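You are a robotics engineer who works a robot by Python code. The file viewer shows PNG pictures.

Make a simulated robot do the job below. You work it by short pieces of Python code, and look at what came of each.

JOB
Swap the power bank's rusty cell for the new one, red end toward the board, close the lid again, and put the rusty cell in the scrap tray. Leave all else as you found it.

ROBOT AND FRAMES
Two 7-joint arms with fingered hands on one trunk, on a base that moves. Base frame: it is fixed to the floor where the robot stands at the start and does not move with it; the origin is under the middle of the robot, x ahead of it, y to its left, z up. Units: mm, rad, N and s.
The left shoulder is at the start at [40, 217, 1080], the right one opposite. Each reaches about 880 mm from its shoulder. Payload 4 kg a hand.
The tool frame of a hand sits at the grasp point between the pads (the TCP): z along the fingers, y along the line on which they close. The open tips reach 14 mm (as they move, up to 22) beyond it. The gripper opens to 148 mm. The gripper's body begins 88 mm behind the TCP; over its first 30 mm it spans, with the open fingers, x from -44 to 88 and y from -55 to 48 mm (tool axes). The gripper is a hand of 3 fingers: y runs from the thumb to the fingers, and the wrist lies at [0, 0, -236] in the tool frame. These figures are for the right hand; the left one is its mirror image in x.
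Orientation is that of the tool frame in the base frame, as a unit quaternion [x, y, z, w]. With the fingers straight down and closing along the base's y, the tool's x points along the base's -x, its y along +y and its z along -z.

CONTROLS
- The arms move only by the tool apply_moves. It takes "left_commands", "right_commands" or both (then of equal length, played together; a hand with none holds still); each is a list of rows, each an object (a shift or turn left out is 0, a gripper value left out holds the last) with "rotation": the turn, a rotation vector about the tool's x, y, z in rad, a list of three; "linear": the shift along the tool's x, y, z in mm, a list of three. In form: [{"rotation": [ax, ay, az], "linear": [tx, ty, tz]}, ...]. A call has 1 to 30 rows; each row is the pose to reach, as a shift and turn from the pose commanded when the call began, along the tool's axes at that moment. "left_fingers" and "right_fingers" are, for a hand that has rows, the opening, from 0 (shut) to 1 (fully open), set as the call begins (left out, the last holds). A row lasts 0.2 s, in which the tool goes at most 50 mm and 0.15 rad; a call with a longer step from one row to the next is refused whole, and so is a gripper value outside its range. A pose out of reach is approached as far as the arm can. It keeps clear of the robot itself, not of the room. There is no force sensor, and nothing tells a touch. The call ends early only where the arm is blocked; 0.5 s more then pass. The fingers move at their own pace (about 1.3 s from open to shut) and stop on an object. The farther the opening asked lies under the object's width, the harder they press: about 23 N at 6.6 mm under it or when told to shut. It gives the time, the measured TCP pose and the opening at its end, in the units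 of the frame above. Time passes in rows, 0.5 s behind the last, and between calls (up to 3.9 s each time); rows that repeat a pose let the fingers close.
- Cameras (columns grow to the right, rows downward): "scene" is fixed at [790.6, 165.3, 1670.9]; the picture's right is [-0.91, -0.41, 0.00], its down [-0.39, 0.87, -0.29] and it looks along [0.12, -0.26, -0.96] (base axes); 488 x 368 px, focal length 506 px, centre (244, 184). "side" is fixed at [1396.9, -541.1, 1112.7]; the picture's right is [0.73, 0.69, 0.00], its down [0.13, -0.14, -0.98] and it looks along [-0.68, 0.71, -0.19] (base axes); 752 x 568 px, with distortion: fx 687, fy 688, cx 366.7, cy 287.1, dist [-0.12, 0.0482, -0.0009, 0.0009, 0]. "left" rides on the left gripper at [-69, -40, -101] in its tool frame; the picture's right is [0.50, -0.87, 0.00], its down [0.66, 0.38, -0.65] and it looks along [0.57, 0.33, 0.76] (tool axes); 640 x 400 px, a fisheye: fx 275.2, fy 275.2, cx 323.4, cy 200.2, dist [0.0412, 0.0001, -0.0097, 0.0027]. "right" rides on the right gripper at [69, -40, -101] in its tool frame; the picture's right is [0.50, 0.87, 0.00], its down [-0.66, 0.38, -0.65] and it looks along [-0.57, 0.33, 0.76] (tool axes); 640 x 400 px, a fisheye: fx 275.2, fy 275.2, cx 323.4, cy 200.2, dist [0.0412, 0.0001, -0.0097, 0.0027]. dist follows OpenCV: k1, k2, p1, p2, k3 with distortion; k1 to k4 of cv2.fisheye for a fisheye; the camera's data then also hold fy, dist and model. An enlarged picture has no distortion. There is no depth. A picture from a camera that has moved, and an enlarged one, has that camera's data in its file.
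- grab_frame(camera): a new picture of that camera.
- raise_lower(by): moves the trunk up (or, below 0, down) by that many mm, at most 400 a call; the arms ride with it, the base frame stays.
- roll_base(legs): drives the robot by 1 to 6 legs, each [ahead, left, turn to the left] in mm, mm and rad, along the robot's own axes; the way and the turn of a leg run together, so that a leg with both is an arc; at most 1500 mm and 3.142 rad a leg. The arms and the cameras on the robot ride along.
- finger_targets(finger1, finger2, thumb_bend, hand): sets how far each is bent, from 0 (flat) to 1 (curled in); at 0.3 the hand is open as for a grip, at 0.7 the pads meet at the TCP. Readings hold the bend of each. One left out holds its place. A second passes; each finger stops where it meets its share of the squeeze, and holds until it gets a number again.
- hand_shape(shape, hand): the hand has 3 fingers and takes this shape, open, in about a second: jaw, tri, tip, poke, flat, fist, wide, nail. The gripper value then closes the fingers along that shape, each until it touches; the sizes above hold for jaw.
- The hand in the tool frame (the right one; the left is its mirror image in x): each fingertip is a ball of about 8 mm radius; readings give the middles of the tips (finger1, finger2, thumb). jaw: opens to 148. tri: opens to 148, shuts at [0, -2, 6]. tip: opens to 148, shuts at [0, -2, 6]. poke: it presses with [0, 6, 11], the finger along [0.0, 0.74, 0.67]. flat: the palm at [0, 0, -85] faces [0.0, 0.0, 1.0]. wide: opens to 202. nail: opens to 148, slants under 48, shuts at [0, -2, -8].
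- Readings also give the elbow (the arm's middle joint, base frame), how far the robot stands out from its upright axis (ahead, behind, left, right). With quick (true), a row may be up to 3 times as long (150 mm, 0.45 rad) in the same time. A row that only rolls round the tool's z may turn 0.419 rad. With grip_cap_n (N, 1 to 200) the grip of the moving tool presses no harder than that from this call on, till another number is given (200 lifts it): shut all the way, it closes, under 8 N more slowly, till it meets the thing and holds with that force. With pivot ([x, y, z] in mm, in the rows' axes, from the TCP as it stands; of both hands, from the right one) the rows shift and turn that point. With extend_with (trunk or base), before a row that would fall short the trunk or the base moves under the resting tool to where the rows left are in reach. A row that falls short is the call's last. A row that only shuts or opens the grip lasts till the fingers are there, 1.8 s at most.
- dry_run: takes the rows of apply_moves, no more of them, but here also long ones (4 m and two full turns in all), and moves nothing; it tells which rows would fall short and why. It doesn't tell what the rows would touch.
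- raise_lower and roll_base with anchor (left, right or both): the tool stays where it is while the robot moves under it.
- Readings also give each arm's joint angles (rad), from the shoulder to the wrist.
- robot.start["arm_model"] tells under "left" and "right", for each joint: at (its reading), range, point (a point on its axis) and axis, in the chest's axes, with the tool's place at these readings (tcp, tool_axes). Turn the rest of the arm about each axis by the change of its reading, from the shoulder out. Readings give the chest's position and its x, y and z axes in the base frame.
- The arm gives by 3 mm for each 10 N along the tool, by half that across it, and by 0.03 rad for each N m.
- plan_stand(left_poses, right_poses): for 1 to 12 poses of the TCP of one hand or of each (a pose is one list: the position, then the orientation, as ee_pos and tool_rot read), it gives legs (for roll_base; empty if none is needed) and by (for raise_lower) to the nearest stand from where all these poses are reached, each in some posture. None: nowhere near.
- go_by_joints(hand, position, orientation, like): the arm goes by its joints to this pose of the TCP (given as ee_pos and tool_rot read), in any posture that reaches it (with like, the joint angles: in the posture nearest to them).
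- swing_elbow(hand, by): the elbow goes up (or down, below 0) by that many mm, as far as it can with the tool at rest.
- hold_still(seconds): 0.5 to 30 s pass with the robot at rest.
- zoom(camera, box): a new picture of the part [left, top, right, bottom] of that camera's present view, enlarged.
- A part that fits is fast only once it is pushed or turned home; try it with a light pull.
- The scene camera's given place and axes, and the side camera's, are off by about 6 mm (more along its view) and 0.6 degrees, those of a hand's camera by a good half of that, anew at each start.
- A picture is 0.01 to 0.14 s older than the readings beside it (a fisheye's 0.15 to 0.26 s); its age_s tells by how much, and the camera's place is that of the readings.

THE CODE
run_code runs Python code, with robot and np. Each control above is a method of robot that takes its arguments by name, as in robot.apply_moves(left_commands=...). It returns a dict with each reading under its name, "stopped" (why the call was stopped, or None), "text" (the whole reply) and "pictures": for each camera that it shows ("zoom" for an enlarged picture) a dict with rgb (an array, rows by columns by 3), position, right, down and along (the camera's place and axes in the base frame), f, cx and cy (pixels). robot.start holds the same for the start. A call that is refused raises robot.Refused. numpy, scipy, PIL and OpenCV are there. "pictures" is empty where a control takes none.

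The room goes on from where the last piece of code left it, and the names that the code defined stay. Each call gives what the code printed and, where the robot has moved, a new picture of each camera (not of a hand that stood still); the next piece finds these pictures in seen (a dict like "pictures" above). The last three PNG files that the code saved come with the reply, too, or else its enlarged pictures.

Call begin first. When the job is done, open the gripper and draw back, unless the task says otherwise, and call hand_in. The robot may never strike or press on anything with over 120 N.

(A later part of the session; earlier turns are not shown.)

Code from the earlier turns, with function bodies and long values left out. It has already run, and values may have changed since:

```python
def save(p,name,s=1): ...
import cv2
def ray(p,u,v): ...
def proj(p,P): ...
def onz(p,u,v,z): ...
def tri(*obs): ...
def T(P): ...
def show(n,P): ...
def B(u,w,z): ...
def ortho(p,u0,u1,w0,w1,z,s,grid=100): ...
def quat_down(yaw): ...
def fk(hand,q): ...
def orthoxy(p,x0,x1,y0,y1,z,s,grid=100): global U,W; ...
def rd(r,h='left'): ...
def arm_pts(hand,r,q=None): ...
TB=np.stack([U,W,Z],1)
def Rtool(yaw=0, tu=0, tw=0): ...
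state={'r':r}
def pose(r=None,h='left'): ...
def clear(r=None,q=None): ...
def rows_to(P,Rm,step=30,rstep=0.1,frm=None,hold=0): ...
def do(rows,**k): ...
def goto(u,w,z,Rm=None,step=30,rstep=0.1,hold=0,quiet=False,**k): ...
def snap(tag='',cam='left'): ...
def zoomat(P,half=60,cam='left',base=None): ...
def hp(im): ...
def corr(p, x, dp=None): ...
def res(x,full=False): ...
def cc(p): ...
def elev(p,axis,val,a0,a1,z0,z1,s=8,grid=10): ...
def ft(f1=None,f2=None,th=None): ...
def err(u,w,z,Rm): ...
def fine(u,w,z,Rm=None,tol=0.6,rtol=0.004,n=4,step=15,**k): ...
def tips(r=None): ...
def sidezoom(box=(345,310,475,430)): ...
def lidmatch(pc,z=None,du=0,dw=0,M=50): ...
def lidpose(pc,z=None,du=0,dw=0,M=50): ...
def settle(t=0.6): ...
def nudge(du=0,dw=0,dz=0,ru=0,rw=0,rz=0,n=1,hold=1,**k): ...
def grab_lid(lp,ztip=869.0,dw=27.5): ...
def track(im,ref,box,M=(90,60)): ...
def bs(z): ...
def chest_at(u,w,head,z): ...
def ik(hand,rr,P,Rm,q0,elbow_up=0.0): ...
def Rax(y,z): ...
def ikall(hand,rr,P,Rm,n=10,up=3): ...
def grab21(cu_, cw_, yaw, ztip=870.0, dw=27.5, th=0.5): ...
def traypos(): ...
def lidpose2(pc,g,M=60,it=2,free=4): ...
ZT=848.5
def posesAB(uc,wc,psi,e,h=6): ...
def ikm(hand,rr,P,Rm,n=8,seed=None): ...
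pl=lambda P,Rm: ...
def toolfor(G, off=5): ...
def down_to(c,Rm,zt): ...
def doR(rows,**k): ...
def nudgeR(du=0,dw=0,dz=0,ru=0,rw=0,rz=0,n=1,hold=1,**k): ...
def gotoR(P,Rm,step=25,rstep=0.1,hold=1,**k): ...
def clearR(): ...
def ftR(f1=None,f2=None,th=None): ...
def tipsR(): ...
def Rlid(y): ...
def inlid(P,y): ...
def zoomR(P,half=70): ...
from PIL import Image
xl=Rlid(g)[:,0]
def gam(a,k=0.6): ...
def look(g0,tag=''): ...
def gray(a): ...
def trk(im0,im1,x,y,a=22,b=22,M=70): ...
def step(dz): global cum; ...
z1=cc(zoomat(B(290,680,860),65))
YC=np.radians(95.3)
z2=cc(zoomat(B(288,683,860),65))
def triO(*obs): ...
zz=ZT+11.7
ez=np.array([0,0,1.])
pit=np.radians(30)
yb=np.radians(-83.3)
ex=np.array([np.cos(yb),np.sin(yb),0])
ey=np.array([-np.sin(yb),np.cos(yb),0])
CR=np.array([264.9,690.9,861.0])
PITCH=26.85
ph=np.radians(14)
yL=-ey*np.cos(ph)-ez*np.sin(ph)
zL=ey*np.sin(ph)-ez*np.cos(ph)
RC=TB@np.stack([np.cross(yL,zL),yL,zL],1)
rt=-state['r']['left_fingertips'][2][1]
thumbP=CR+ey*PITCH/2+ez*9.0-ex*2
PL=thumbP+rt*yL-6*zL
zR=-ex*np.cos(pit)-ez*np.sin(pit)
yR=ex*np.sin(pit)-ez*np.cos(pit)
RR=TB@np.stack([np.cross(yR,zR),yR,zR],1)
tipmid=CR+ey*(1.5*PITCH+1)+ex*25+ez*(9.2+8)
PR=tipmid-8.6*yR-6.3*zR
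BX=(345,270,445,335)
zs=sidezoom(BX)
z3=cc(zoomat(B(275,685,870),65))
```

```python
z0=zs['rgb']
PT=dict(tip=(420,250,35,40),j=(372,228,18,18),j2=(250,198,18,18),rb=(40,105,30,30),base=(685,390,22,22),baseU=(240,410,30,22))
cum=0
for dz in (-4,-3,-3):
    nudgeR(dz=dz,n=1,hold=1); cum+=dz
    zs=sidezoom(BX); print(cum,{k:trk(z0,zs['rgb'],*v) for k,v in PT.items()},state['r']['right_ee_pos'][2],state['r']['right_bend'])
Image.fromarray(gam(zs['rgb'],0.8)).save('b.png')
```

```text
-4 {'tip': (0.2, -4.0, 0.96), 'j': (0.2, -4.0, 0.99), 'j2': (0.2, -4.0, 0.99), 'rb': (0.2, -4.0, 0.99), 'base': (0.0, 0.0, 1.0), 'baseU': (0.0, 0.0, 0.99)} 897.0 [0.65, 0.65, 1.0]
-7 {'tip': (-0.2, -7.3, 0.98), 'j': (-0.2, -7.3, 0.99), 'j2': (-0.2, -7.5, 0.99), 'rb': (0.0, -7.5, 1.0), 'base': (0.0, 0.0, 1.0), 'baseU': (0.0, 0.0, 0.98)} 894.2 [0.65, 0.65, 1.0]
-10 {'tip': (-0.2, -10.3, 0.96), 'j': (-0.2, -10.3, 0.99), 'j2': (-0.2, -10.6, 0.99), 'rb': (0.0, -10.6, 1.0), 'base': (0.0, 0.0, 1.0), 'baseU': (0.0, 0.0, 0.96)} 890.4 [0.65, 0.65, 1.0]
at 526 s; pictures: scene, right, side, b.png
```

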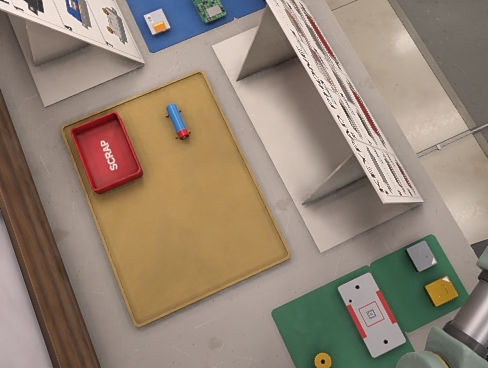

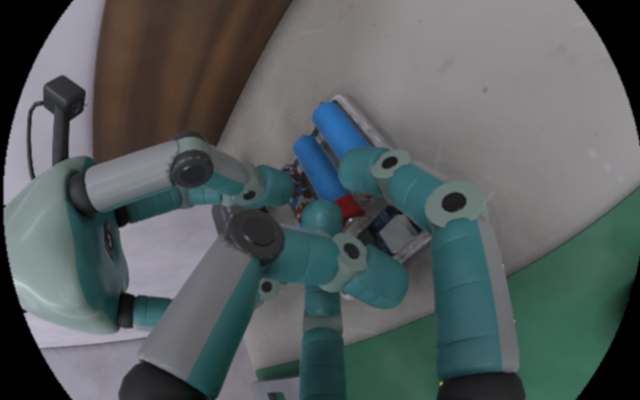

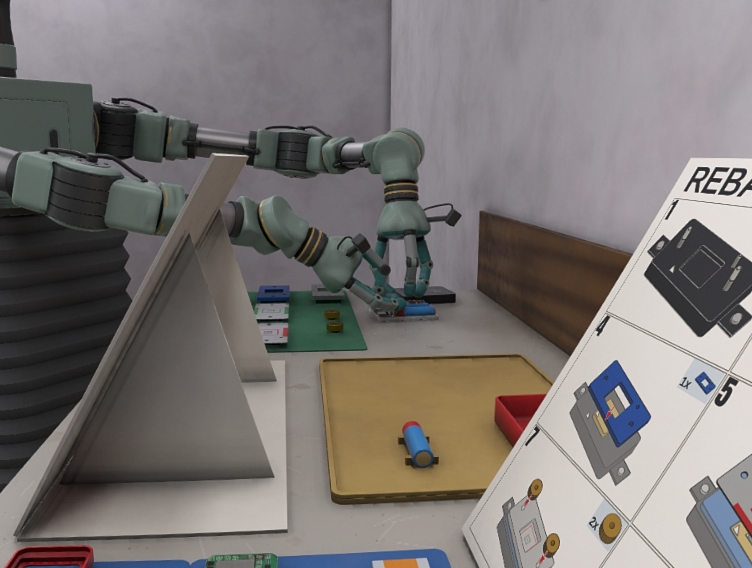

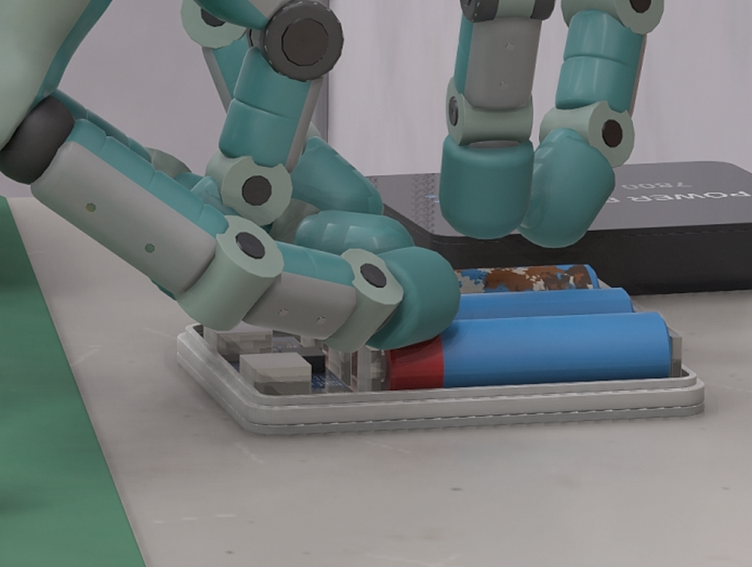

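```python
for dz in (-2,-2,-2):
    nudgeR(dz=dz,n=1,hold=1); cum+=dz
    zs=sidezoom(BX); print(cum,{k:trk(z0,zs['rgb'],*v,M=100) for k,v in PT.items()},state['r']['right_ee_pos'][2],state['r']['right_bend'])
Image.fromarray(gam(zs['rgb'],0.8)).save('b.png'); print(tipsR())
```

```text
-12 {'tip': (-0.4, -12.1, 0.95), 'j': (-0.4, -12.1, 0.98), 'j2': (-0.4, -12.5, 0.99), 'rb': (-0.2, -12.8, 1.0), 'base': (0.0, 0.0, 1.0), 'baseU': (0.0, 0.0, 0.95)} 888.8 [0.65, 0.65, 1.0]
-14 {'tip': (-0.4, -12.5, 0.94), 'j': (-0.4, -12.5, 0.99), 'j2': (-0.2, -13.2, 0.98), 'rb': (-0.2, -13.4, 0.99), 'base': (0.7, 0.0, 0.95), 'baseU': (0.9, -0.2, 0.92)} 888.4 [0.65, 0.66, 1.0]
-16 {'tip': (-1.1, -12.3, 0.92), 'j': (-1.1, -12.3, 0.98), 'j2': (-0.9, -13.6, 0.99), 'rb': (-0.7, -13.9, 0.99), 'base': (1.1, -0.2, 0.98), 'baseU': (0.9, -0.2, 0.93)} 886.4 [0.66, 0.67, 1.0]
[[320.64 670.49 877.27]
 [294.99 668.47 877.72]
 [311.32 621.09 879.59]]
at 533 s; pictures: scene, right, side, b.png
```

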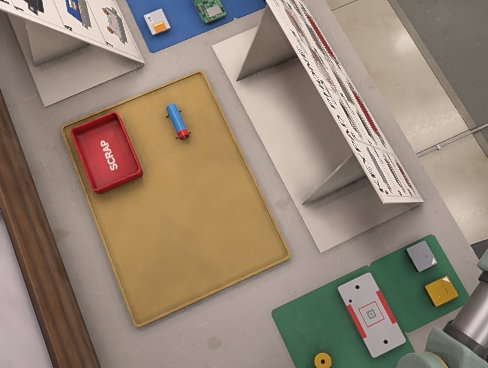

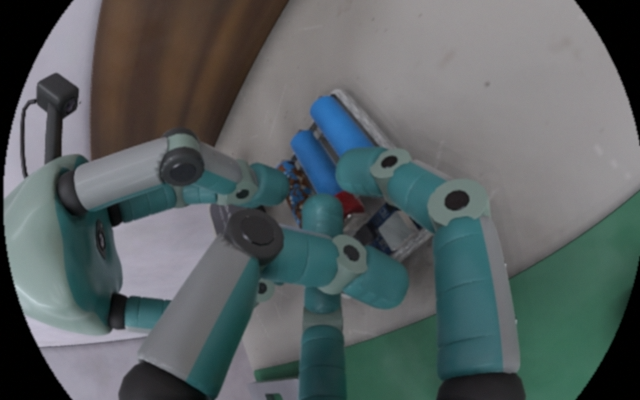

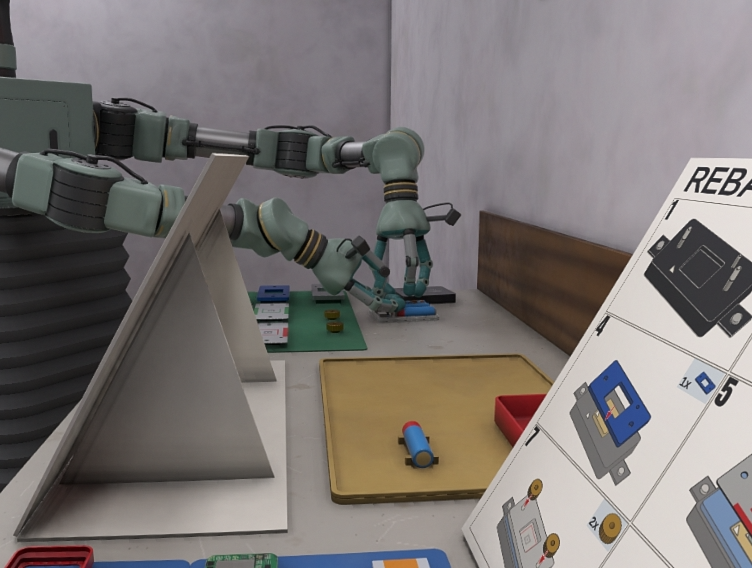

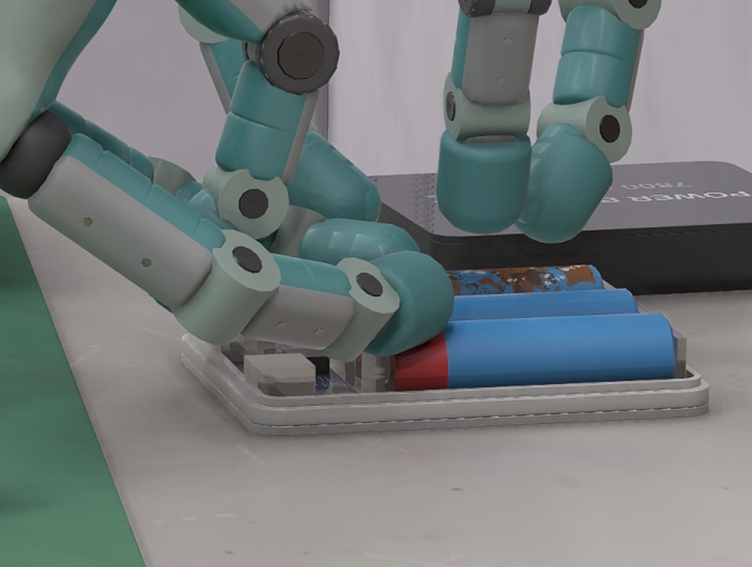

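```python
nudgeR(dz=-1,n=1,hold=1)
ph=np.radians(7)
yL=-ey*np.cos(ph)-ez*np.sin(ph); zL=ey*np.sin(ph)-ez*np.cos(ph)
RC=TB@np.stack([np.cross(yL,zL),yL,zL],1)
ft(0.606,0.606,0.638); settle(0.5); print(state['r']['left_fingertips'])
rt=-state['r']['left_fingertips'][2][1]
thumbP=CR+ey*PITCH/2+ez*9.0-ex*3
PL=thumbP+rt*yL-6*zL
goto(*(PL+[0,0,14]),RC,step=15,rstep=0.05,hold=2); settle()
z3=cc(zoomat(B(275,695,866),55)); Image.fromarray(gam(z3['rgb'],0.8)).save('a.png')
o=gam(ortho(z3,230,340,640,745,863.0,7,10),0.8)
def mark(o,P,u0_,w1_,s_,c=(255,0,255),r=3):
    for p in np.atleast_2d(P): cv2.circle(o,(int(round((p[0]-u0_)*s_)),int(round((w1_-p[1])*s_))),r,c,1)
mark(o,[CR+ey*PITCH*k-ex*35.3 for k in range(3)],230,745,7)
mark(o,tips(),230,745,7,(0,255,0),56)
Image.fromarray(o).save('b.png'); print(tips())
```

```text
[0.6, 0.6, 0.63] [[-23.0, 12.1, 6.4], [22.7, 12.9, 6.1], [0.4, -20.8, 5.9]] 26.1 None
[[-23.0, 12.1, 6.4], [22.7, 12.9, 6.1], [0.4, -20.8, 5.9]]
t 541.7 stopped None | robot [109.1, -118.2, 0.158] uw [159.92 -17.35] trunk [-335.0, 170.0]
left tcp uwz [257.6  693.03 888.1 ] y [-0.985, -0.118, -0.124] z [0.124, 0.01, -0.992] grip 26.1 elbow [   6.81  520.96 1125.7 ] q [1.407, 0.819, -1.41, 1.126, -2.159, 1.738, -0.995]
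clear [535, 397, 395]
[[243.35 714.55 880.03]
 [247.93 669.07 880.4 ]
 [278.46 695.18 884.79]]
at 542 s; pictures: scene, right, left, side, a.png, b.png
```

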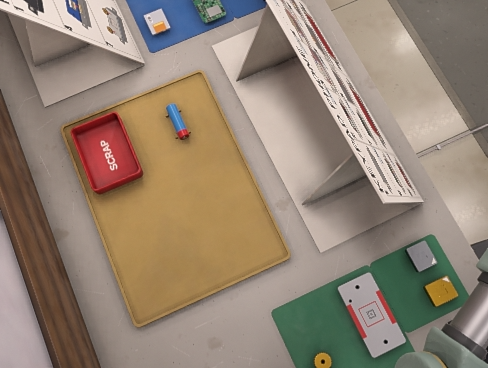

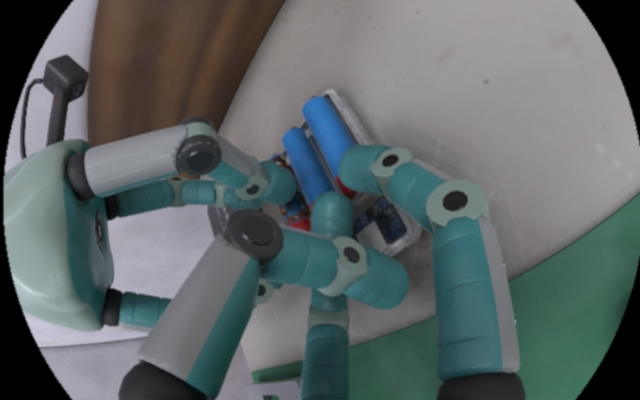

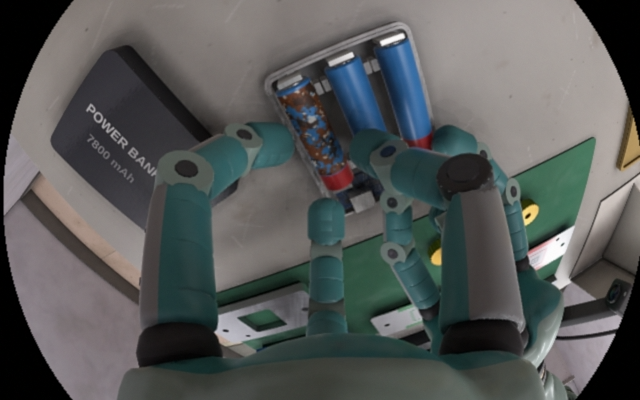

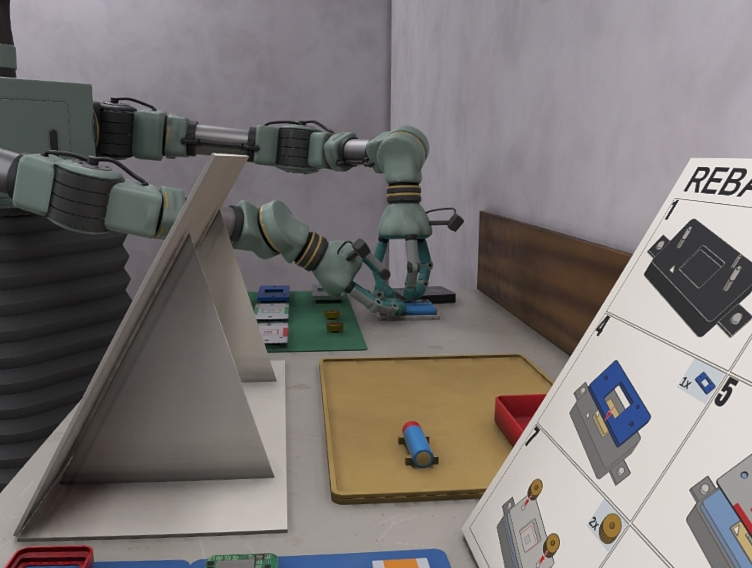

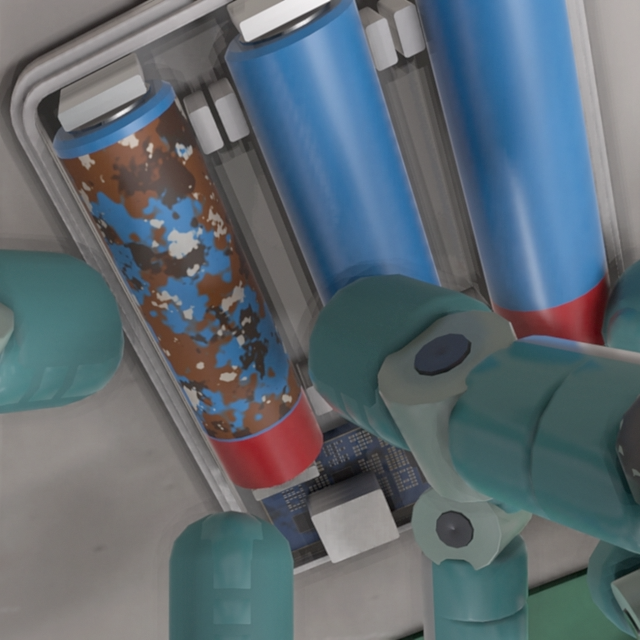

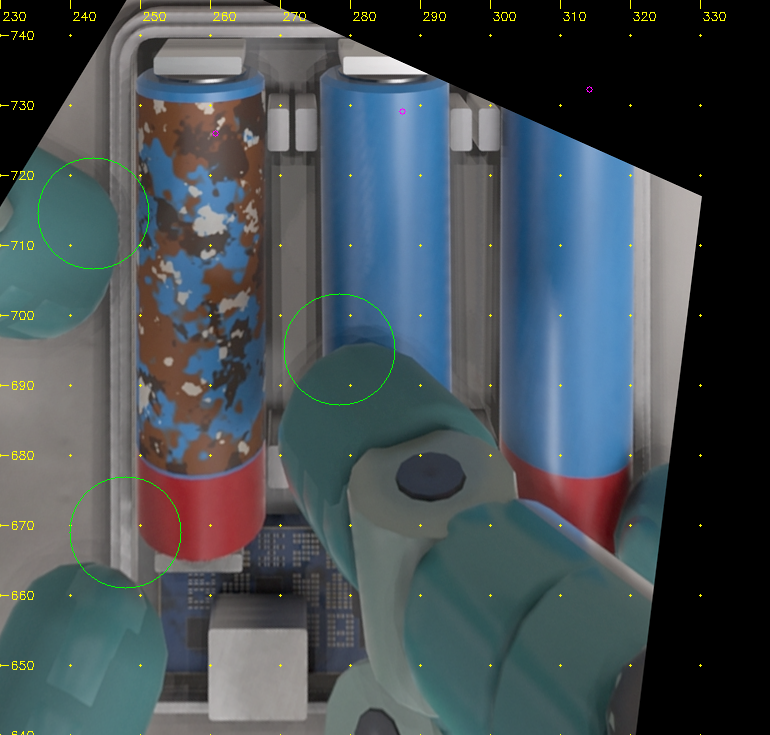

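```python
zs=sidezoom(BX); Image.fromarray(gam(zs['rgb'],0.8)).save('b.png'); print(tipsR(),T(state['r']['right_ee_pos']),state['r']['right_bend'],state['r']['right_fingertips'])
zr=robot.zoom(camera='right',box=[270,80,440,270])['pictures']['zoom']; Image.fromarray(gam(zr['rgb'],0.8)).save('a.png')
```

```text
[[323.95 672.38 873.67]
 [299.89 668.96 872.45]
 [314.29 622.77 878.31]] [308.46 669.72 884.6 ] [0.65, 0.68, 1.0] [[15.7, 9.1, 6.1], [-8.6, 10.4, 6.3], [0.1, 29.0, -37.9]]
at 547 s; pictures: b.png, a.png
```

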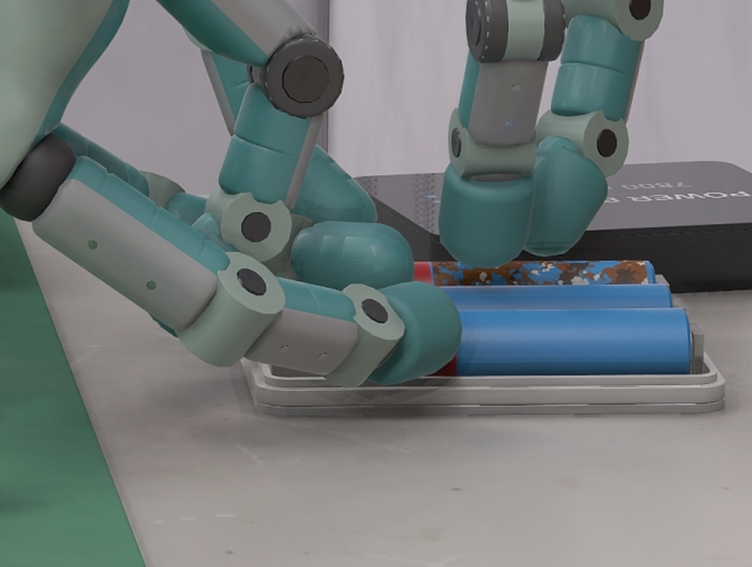

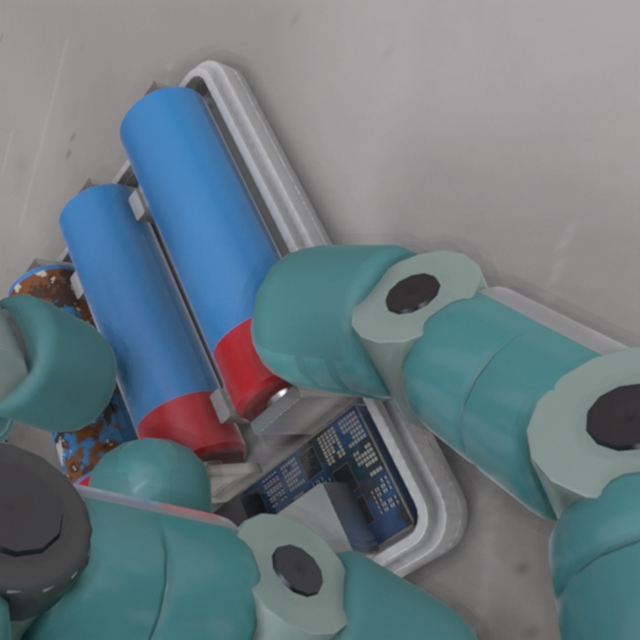

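```python
nudgeR(dz=16,n=3,hold=1); nudgeR(dw=-15,n=2,hold=1)
def setbase(cu,cw,yawdeg):
    global CR,yb,ex,ey
    yb=np.radians(yawdeg); ex=np.array([np.cos(yb),np.sin(yb),0]); ey=np.array([-np.sin(yb),np.cos(yb),0]); CR=np.array([cu,cw,861.0])
setbase(258.4,700.1,-90); PITCH=26.6
def cellgrip_pose(ph_deg=7,rt=20.5,h=9.0,dx=0):
    ph=np.radians(ph_deg); yL=-ey*np.cos(ph)-ez*np.sin(ph); zL=ey*np.sin(ph)-ez*np.cos(ph)
    return CR+ey*PITCH/2+ez*h+ex*dx+rt*yL-6*zL, TB@np.stack([np.cross(yL,zL),yL,zL],1)
PL,RC=cellgrip_pose()
goto(*(PL+[0,0,14]),RC,step=15,rstep=0.05,hold=2); settle()
def baseview(tag='b.png'):
    z3=cc(zoomat(B(*(CR+ey*14+[0,0,5])),62))
    u0_=CR[0]-25; w1_=CR[1]+50
    o=gam(ortho(z3,u0_,u0_+110,w1_-105,w1_,863.0,7,10),0.8)
    mark(o,[CR+ey*PITCH*k+ex*35.4*sg for k in range(3) for sg in (1,-1)],u0_,w1_,7)
    mark(o,tips(),u0_,w1_,7,(0,255,0),56)
    Image.fromarray(o).save(tag); return z3
z3=baseview(); print(tips())
```

```text
t 553.8 stopped None | robot [109.1, -118.2, 0.158] uw [159.92 -17.35] trunk [-335.0, 170.0]
left tcp uwz [247.76 699.44 887.5 ] y [-0.993, 0.001, -0.117] z [0.117, 0.002, -0.993] grip 26.1 elbow [   6.25  517.95 1129.1 ] q [1.422, 0.815, -1.436, 1.077, -2.136, 1.744, -1.157]
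clear [534, 408, 406]
[[236.35 722.33 879.87]
 [235.5  676.63 880.  ]
 [268.96 698.91 884.17]]
at 554 s; pictures: scene, right, left, side, b.png
```

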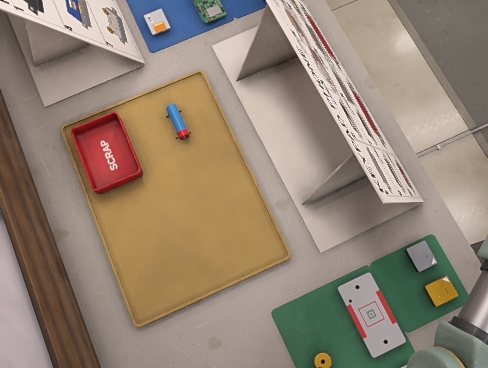

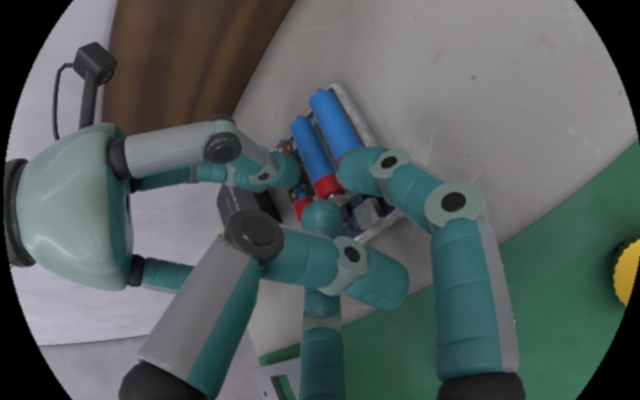

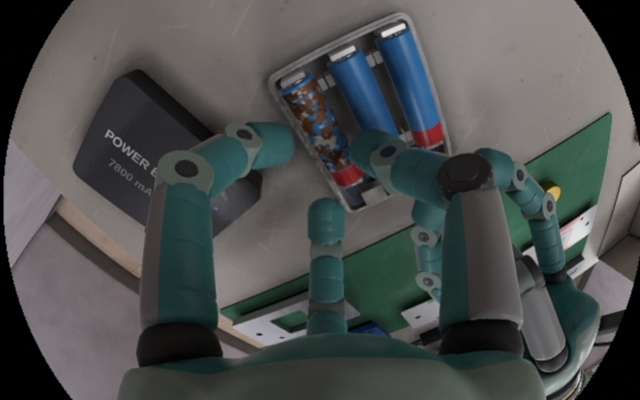

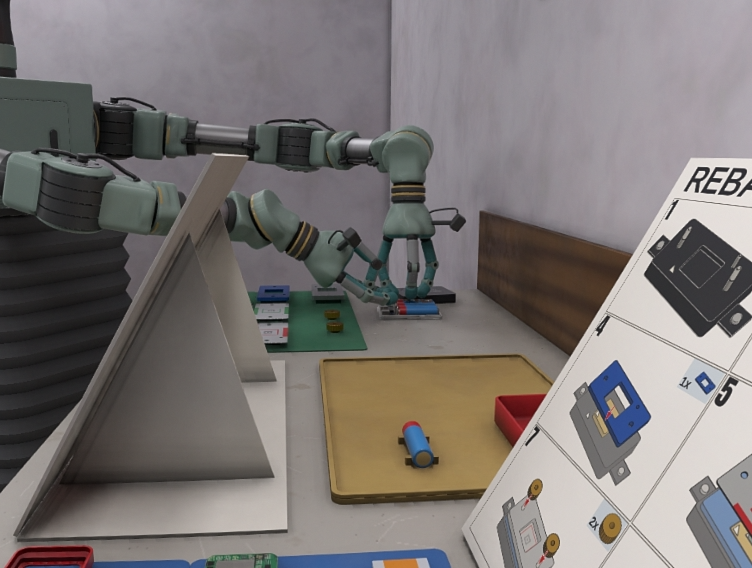

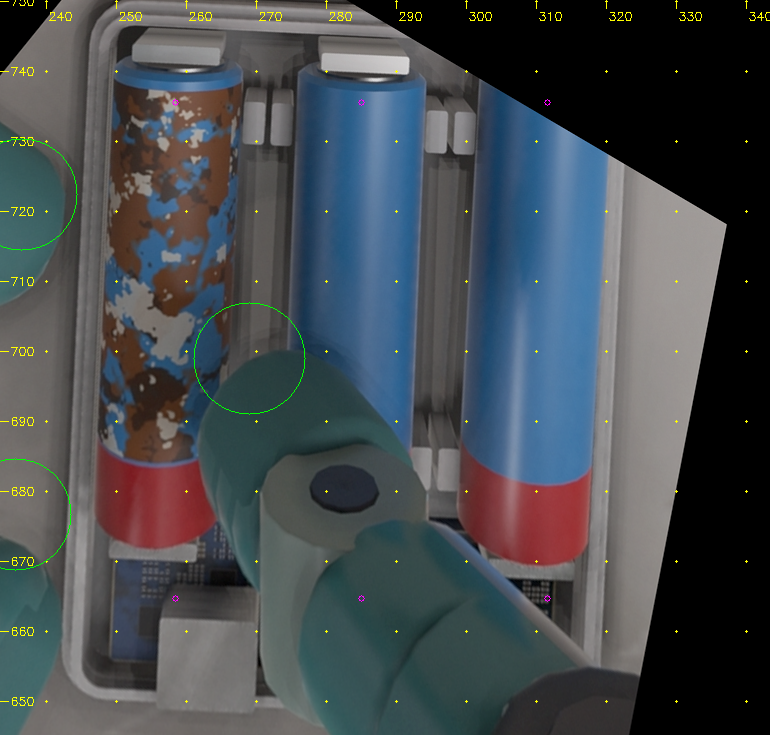

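```python
setbase(257.3,706.8,-92.6)
za=baseview('a.png'); settle(3); zb=baseview('b.png')
```

```text
at 562 s; pictures: scene, side, a.png, b.png
```

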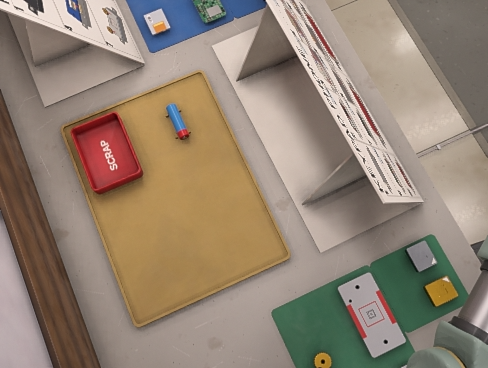

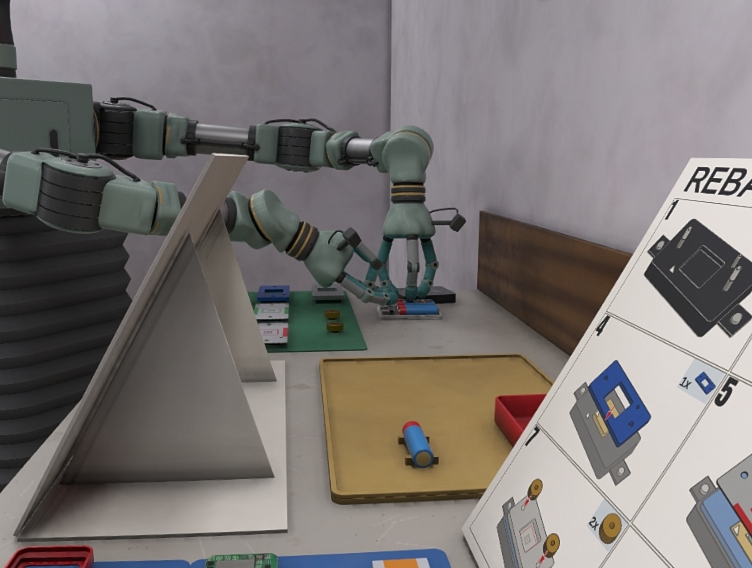

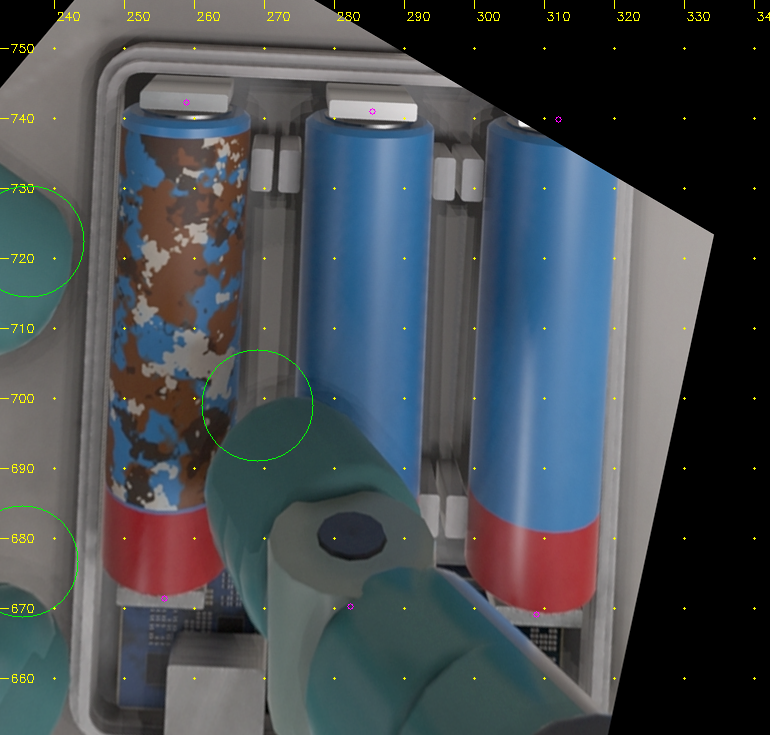

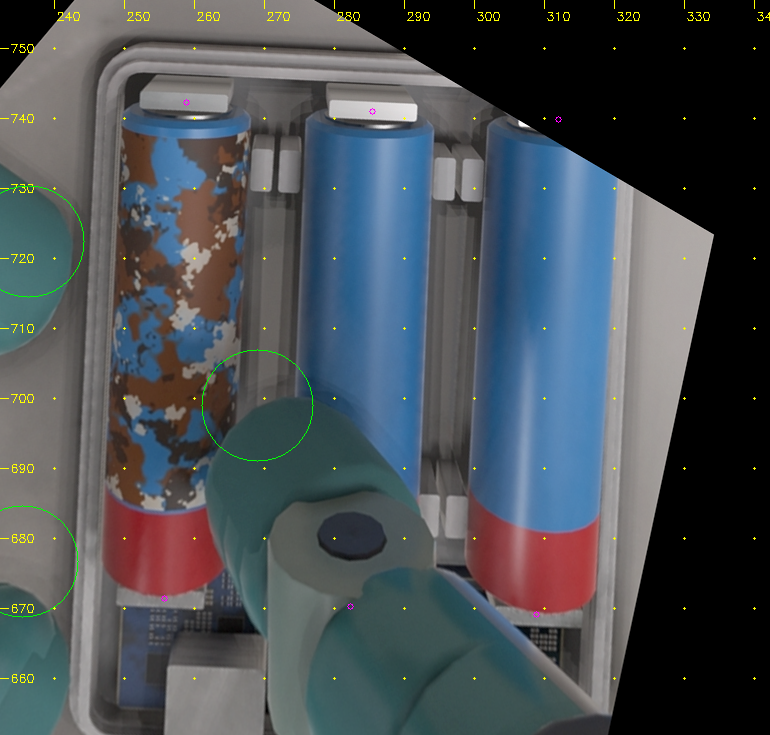

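```python
setbase(257.3,706.8,-92.6)
PL,RC=cellgrip_pose()
goto(*(PL+[0,0,10]),RC,step=10,rstep=0.05,hold=2,quiet=True); settle()
e,a=err(*(PL+[0,0,10]),RC); print(e,a)
z3=baseview('a.png')
def incell(P): 
    d=np.atleast_2d(P)-CR; return np.stack([d@ex,d@ey,d[:,2]],1).round(1)
print(incell(tips()))
BX=(355,275,455,340)
zs=sidezoom(BX); Image.fromarray(gam(zs['rgb'],0.8)).save('b.png')
```

```text
[ 2.45 -0.98 -0.06] [-0. -0. -0.]
[[-22.1 -16.5  14.5]
 [ 23.6 -17.4  14.8]
 [  1.3  16.1  19.1]]
at 567 s; pictures: scene, left, side, a.png, b.png
```

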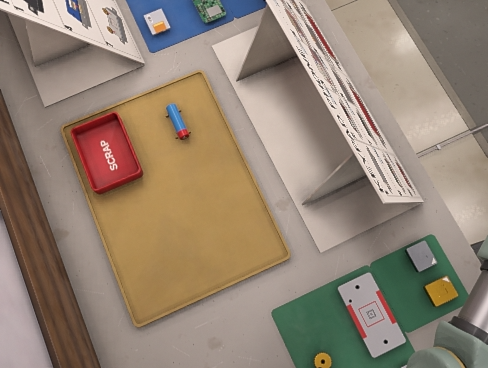

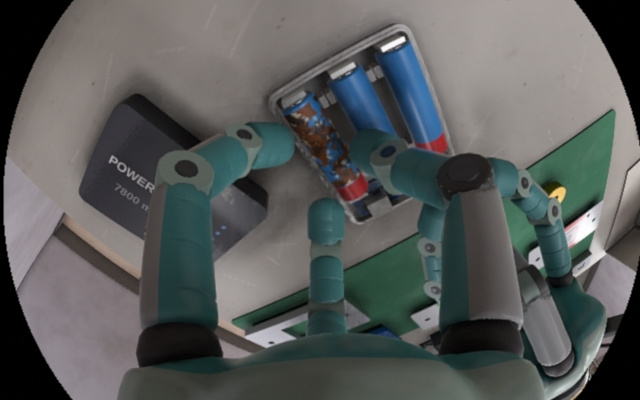

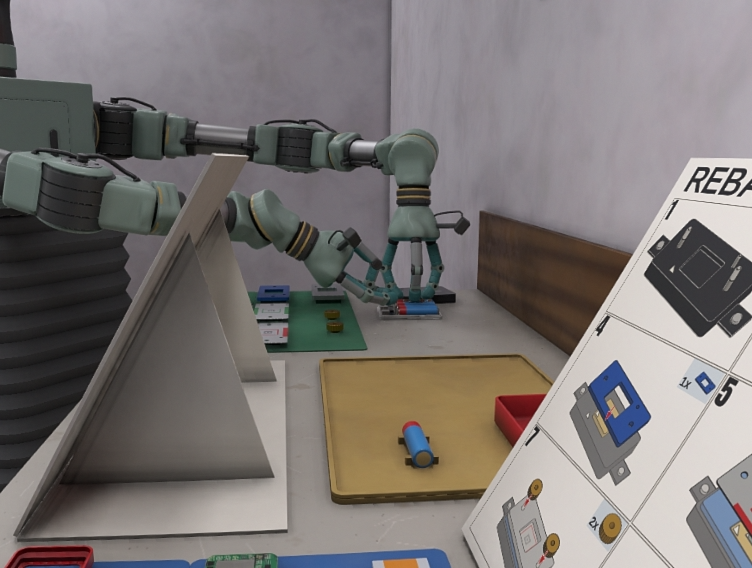

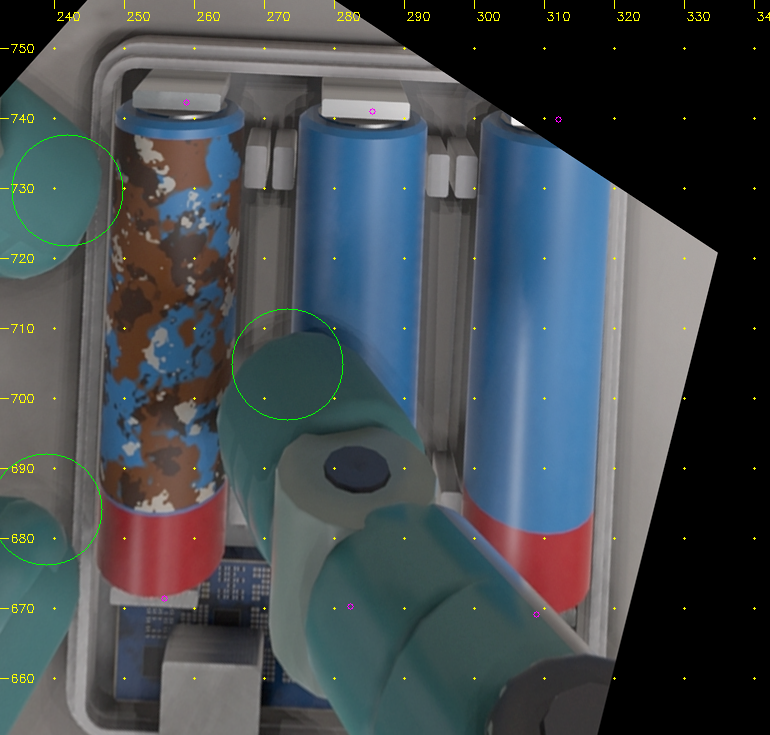

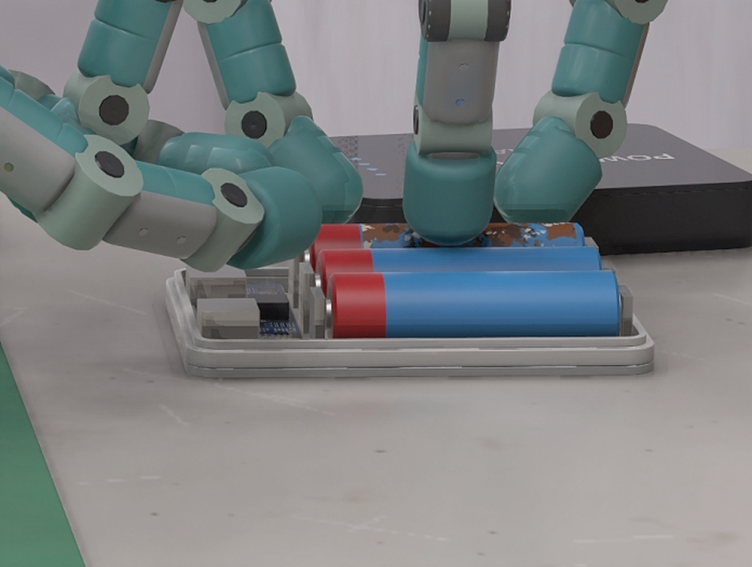

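```python
nudge(du=-3.5,dw=0.7,dz=-4,n=1,hold=2); settle(); print(incell(tips()))
nudge(dz=-5.5,n=2,hold=2); settle(); print(incell(tips()))
z3=baseview('a.png')
zs=sidezoom(BX); z0=zs['rgb']; Image.fromarray(gam(zs['rgb'],0.8)).save('b.png')
```

```text
[[-22.3 -21.1  10.1]
 [ 23.4 -22.   10.4]
 [  1.1  11.5  14.7]]
[[-23.1 -20.9   5.9]
 [ 22.6 -21.9   6.2]
 [  0.4  11.6  10.5]]
at 574 s; pictures: scene, left, side, a.png, b.png
```

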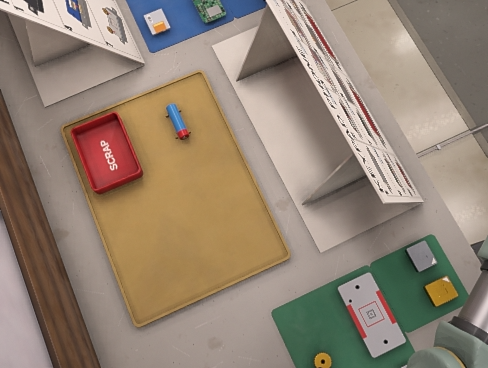

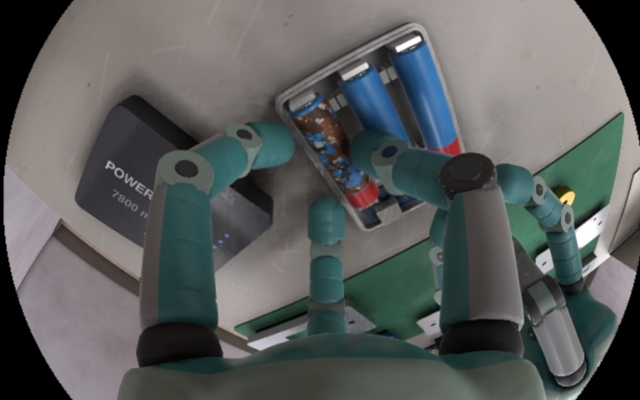

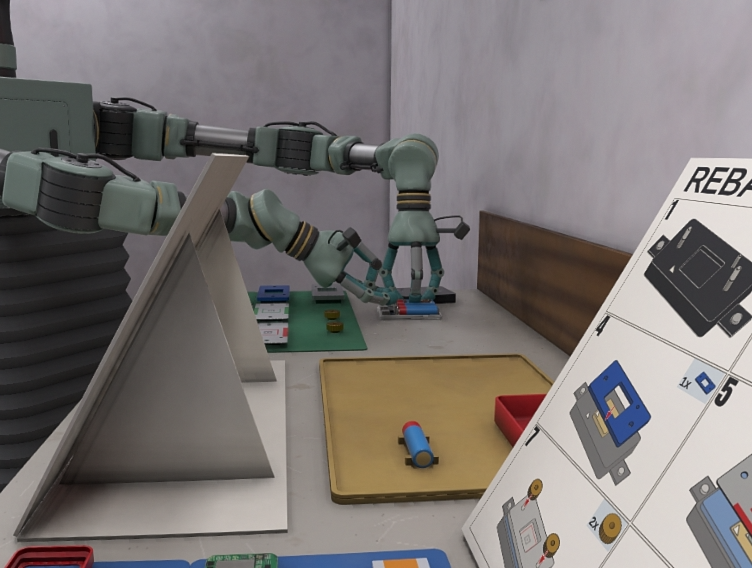

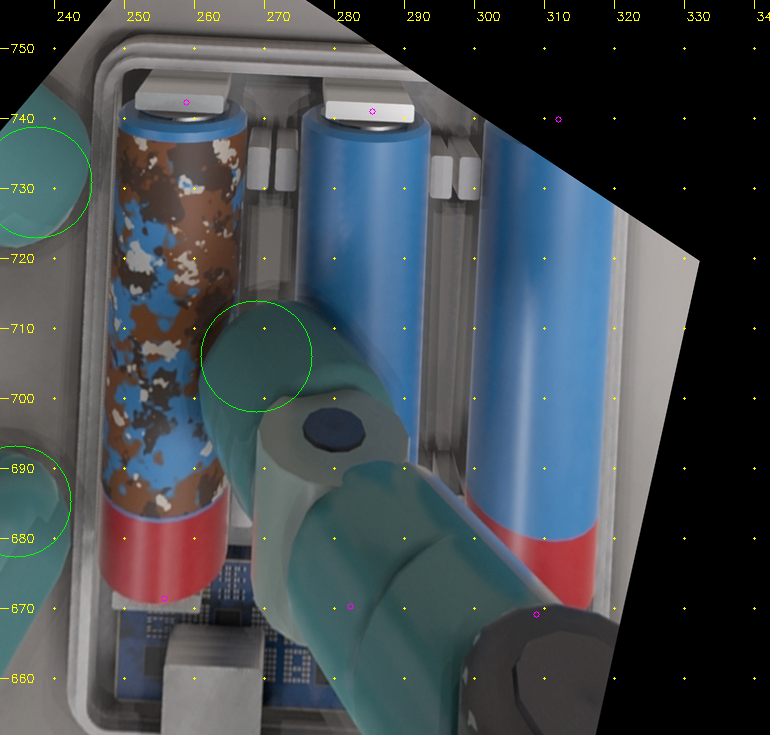

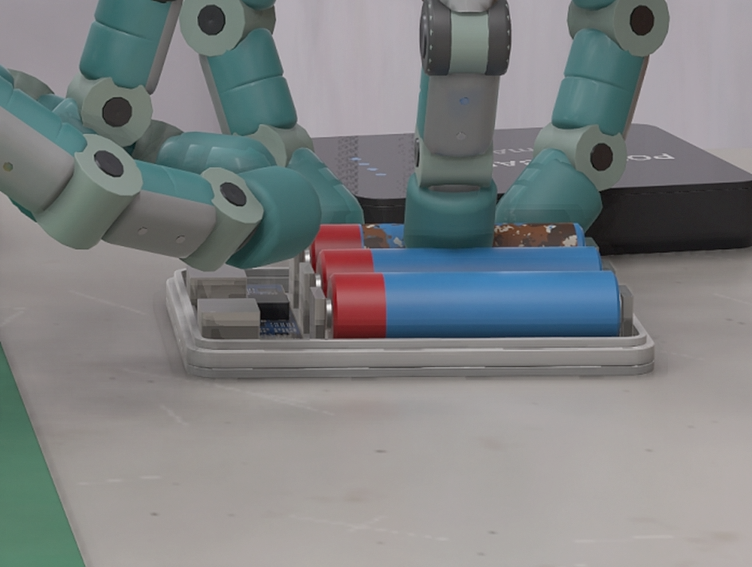

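```python
nudge(dz=-1.5,n=1,hold=1)
ft(0.655,0.655); settle(0.5); print(incell(tips()))
ft(0.75,0.75,0.72); settle(1.0); print(state['r']['left_bend'],incell(tips()))
z3=baseview('a.png')
PT=dict(th=(450,160,35,30),rust=(535,235,35,10),mid=(560,258,50,12),base=(635,355,22,22),baseU=(200,355,22,22))
zs=sidezoom(BX); print({k:trk(z0,zs['rgb'],*v) for k,v in PT.items()})
nudge(dz=5,n=2,hold=2); settle(); print(state['r']['left_bend'],incell(tips()))
zs=sidezoom(BX); print({k:trk(z0,zs['rgb'],*v) for k,v in PT.items()}); Image.fromarray(gam(zs['rgb'],0.8)).save('b.png')
```

```text
[0.65, 0.65, 0.6] [[-14.6, 8.4, 5.6], [15.3, 7.9, 5.8], [0.0, -23.8, 4.2]] 20.0 None
[[-14.6 -16.4   7.6]
 [ 14.1 -17.8   7. ]
 [  0.3   9.    9.1]]
[0.7, 0.7, 0.67] [[-7.6, 7.3, 4.0], [5.9, 7.0, 4.5], [1.1, -18.7, 8.8]] 12.1 None
[0.7, 0.7, 0.67] [[ -8.  -16.7  10.1]
 [  5.5 -16.4   9.7]
 [  0.7   9.7   8.7]]
{'th': (-0.2, -0.4, 0.93), 'rust': (0.2, -0.7, 0.73), 'mid': (0.0, 0.0, 0.87), 'base': (0.0, 0.2, 0.9), 'baseU': (0.0, 0.2, 0.94)}
[0.7, 0.7, 0.68] [[ -6.9 -17.5  11. ]
 [  6.6 -17.2  10.6]
 [  1.9   8.8   9.5]]
{'th': (-0.2, 0.2, 0.92), 'rust': (0.2, -0.9, 0.62), 'mid': (0.2, 0.0, 0.85), 'base': (0.2, 0.2, 0.91), 'baseU': (0.0, 0.2, 0.95)}
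at 581 s; pictures: scene, left, side, a.png, b.png
```

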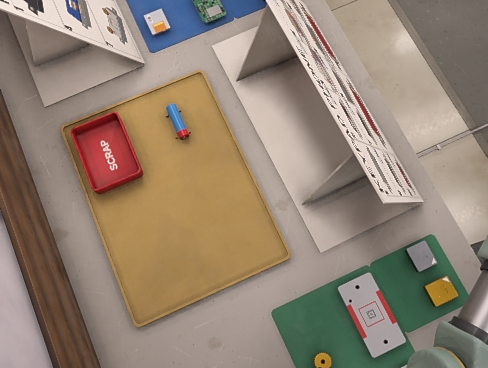

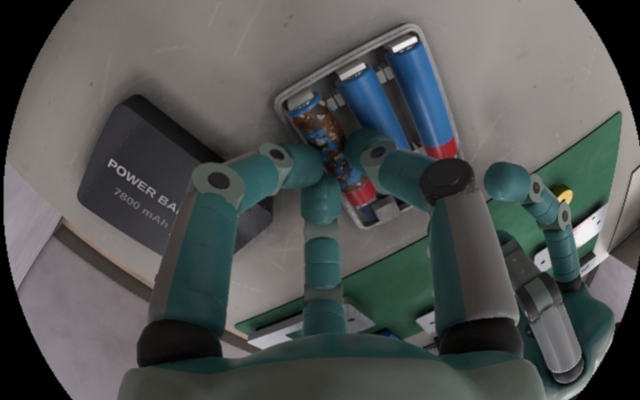

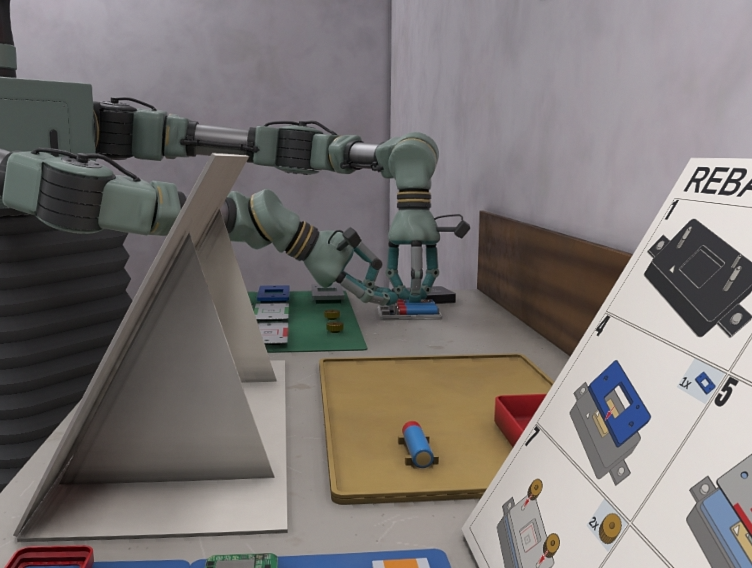

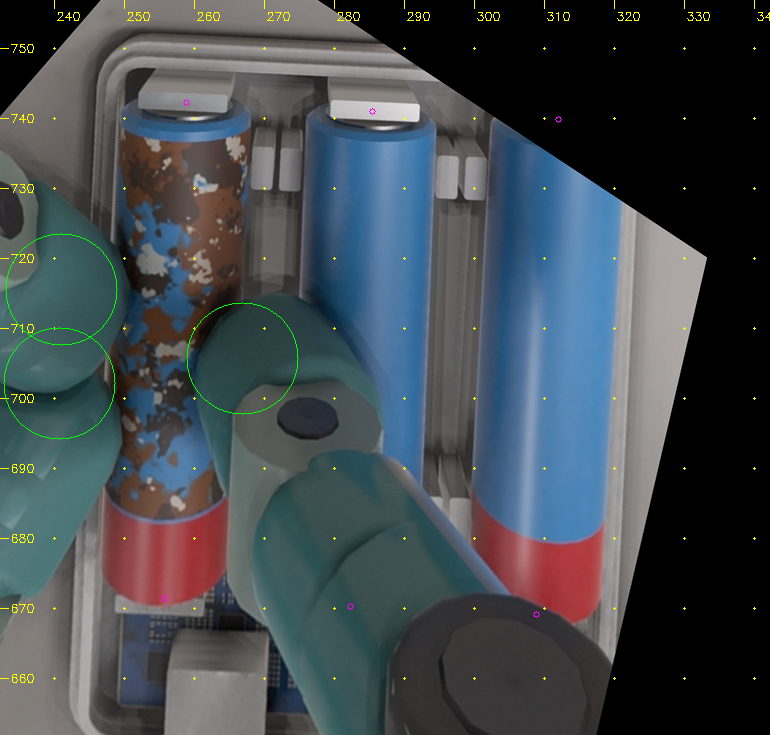

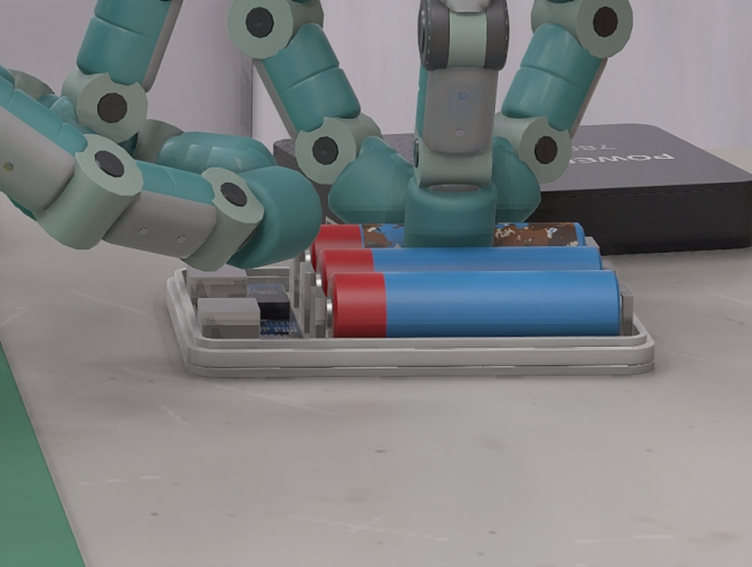

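```python
for i in range(2):
    nudge(dz=3,n=1,hold=2); settle(); print(state['r']['left_bend'],incell(tips()))
    zs=sidezoom(BX); print({k:trk(z0,zs['rgb'],*v) for k,v in PT.items()})
Image.fromarray(gam(zs['rgb'],0.8)).save('b.png')
z3=cc(zoomat(B(*CR),50)); Image.fromarray(gam(z3['rgb'],0.8)).save('a.png')
```

```text
[0.72, 0.72, 0.7] [[-6.7 -9.8 17.9]
 [ 6.  -9.1 16.3]
 [ 0.2  1.6 13.6]]
{'th': (-0.7, 5.5, 0.95), 'rust': (0.0, -0.2, 0.66), 'mid': (0.0, 0.7, 0.86), 'base': (0.2, 0.7, 0.97), 'baseU': (0.7, 0.4, 0.94)}
[0.72, 0.72, 0.7] [[ -6.5 -10.3  20.6]
 [  6.8  -9.   19.4]
 [  0.9   1.6  16.7]]
{'th': (-0.2, 7.5, 0.94), 'rust': (0.0, -0.2, 0.63), 'mid': (0.0, 0.7, 0.85), 'base': (0.2, 0.9, 0.97), 'baseU': (0.7, 0.7, 0.95)}
at 584 s; pictures: scene, left, side, b.png, a.png
```

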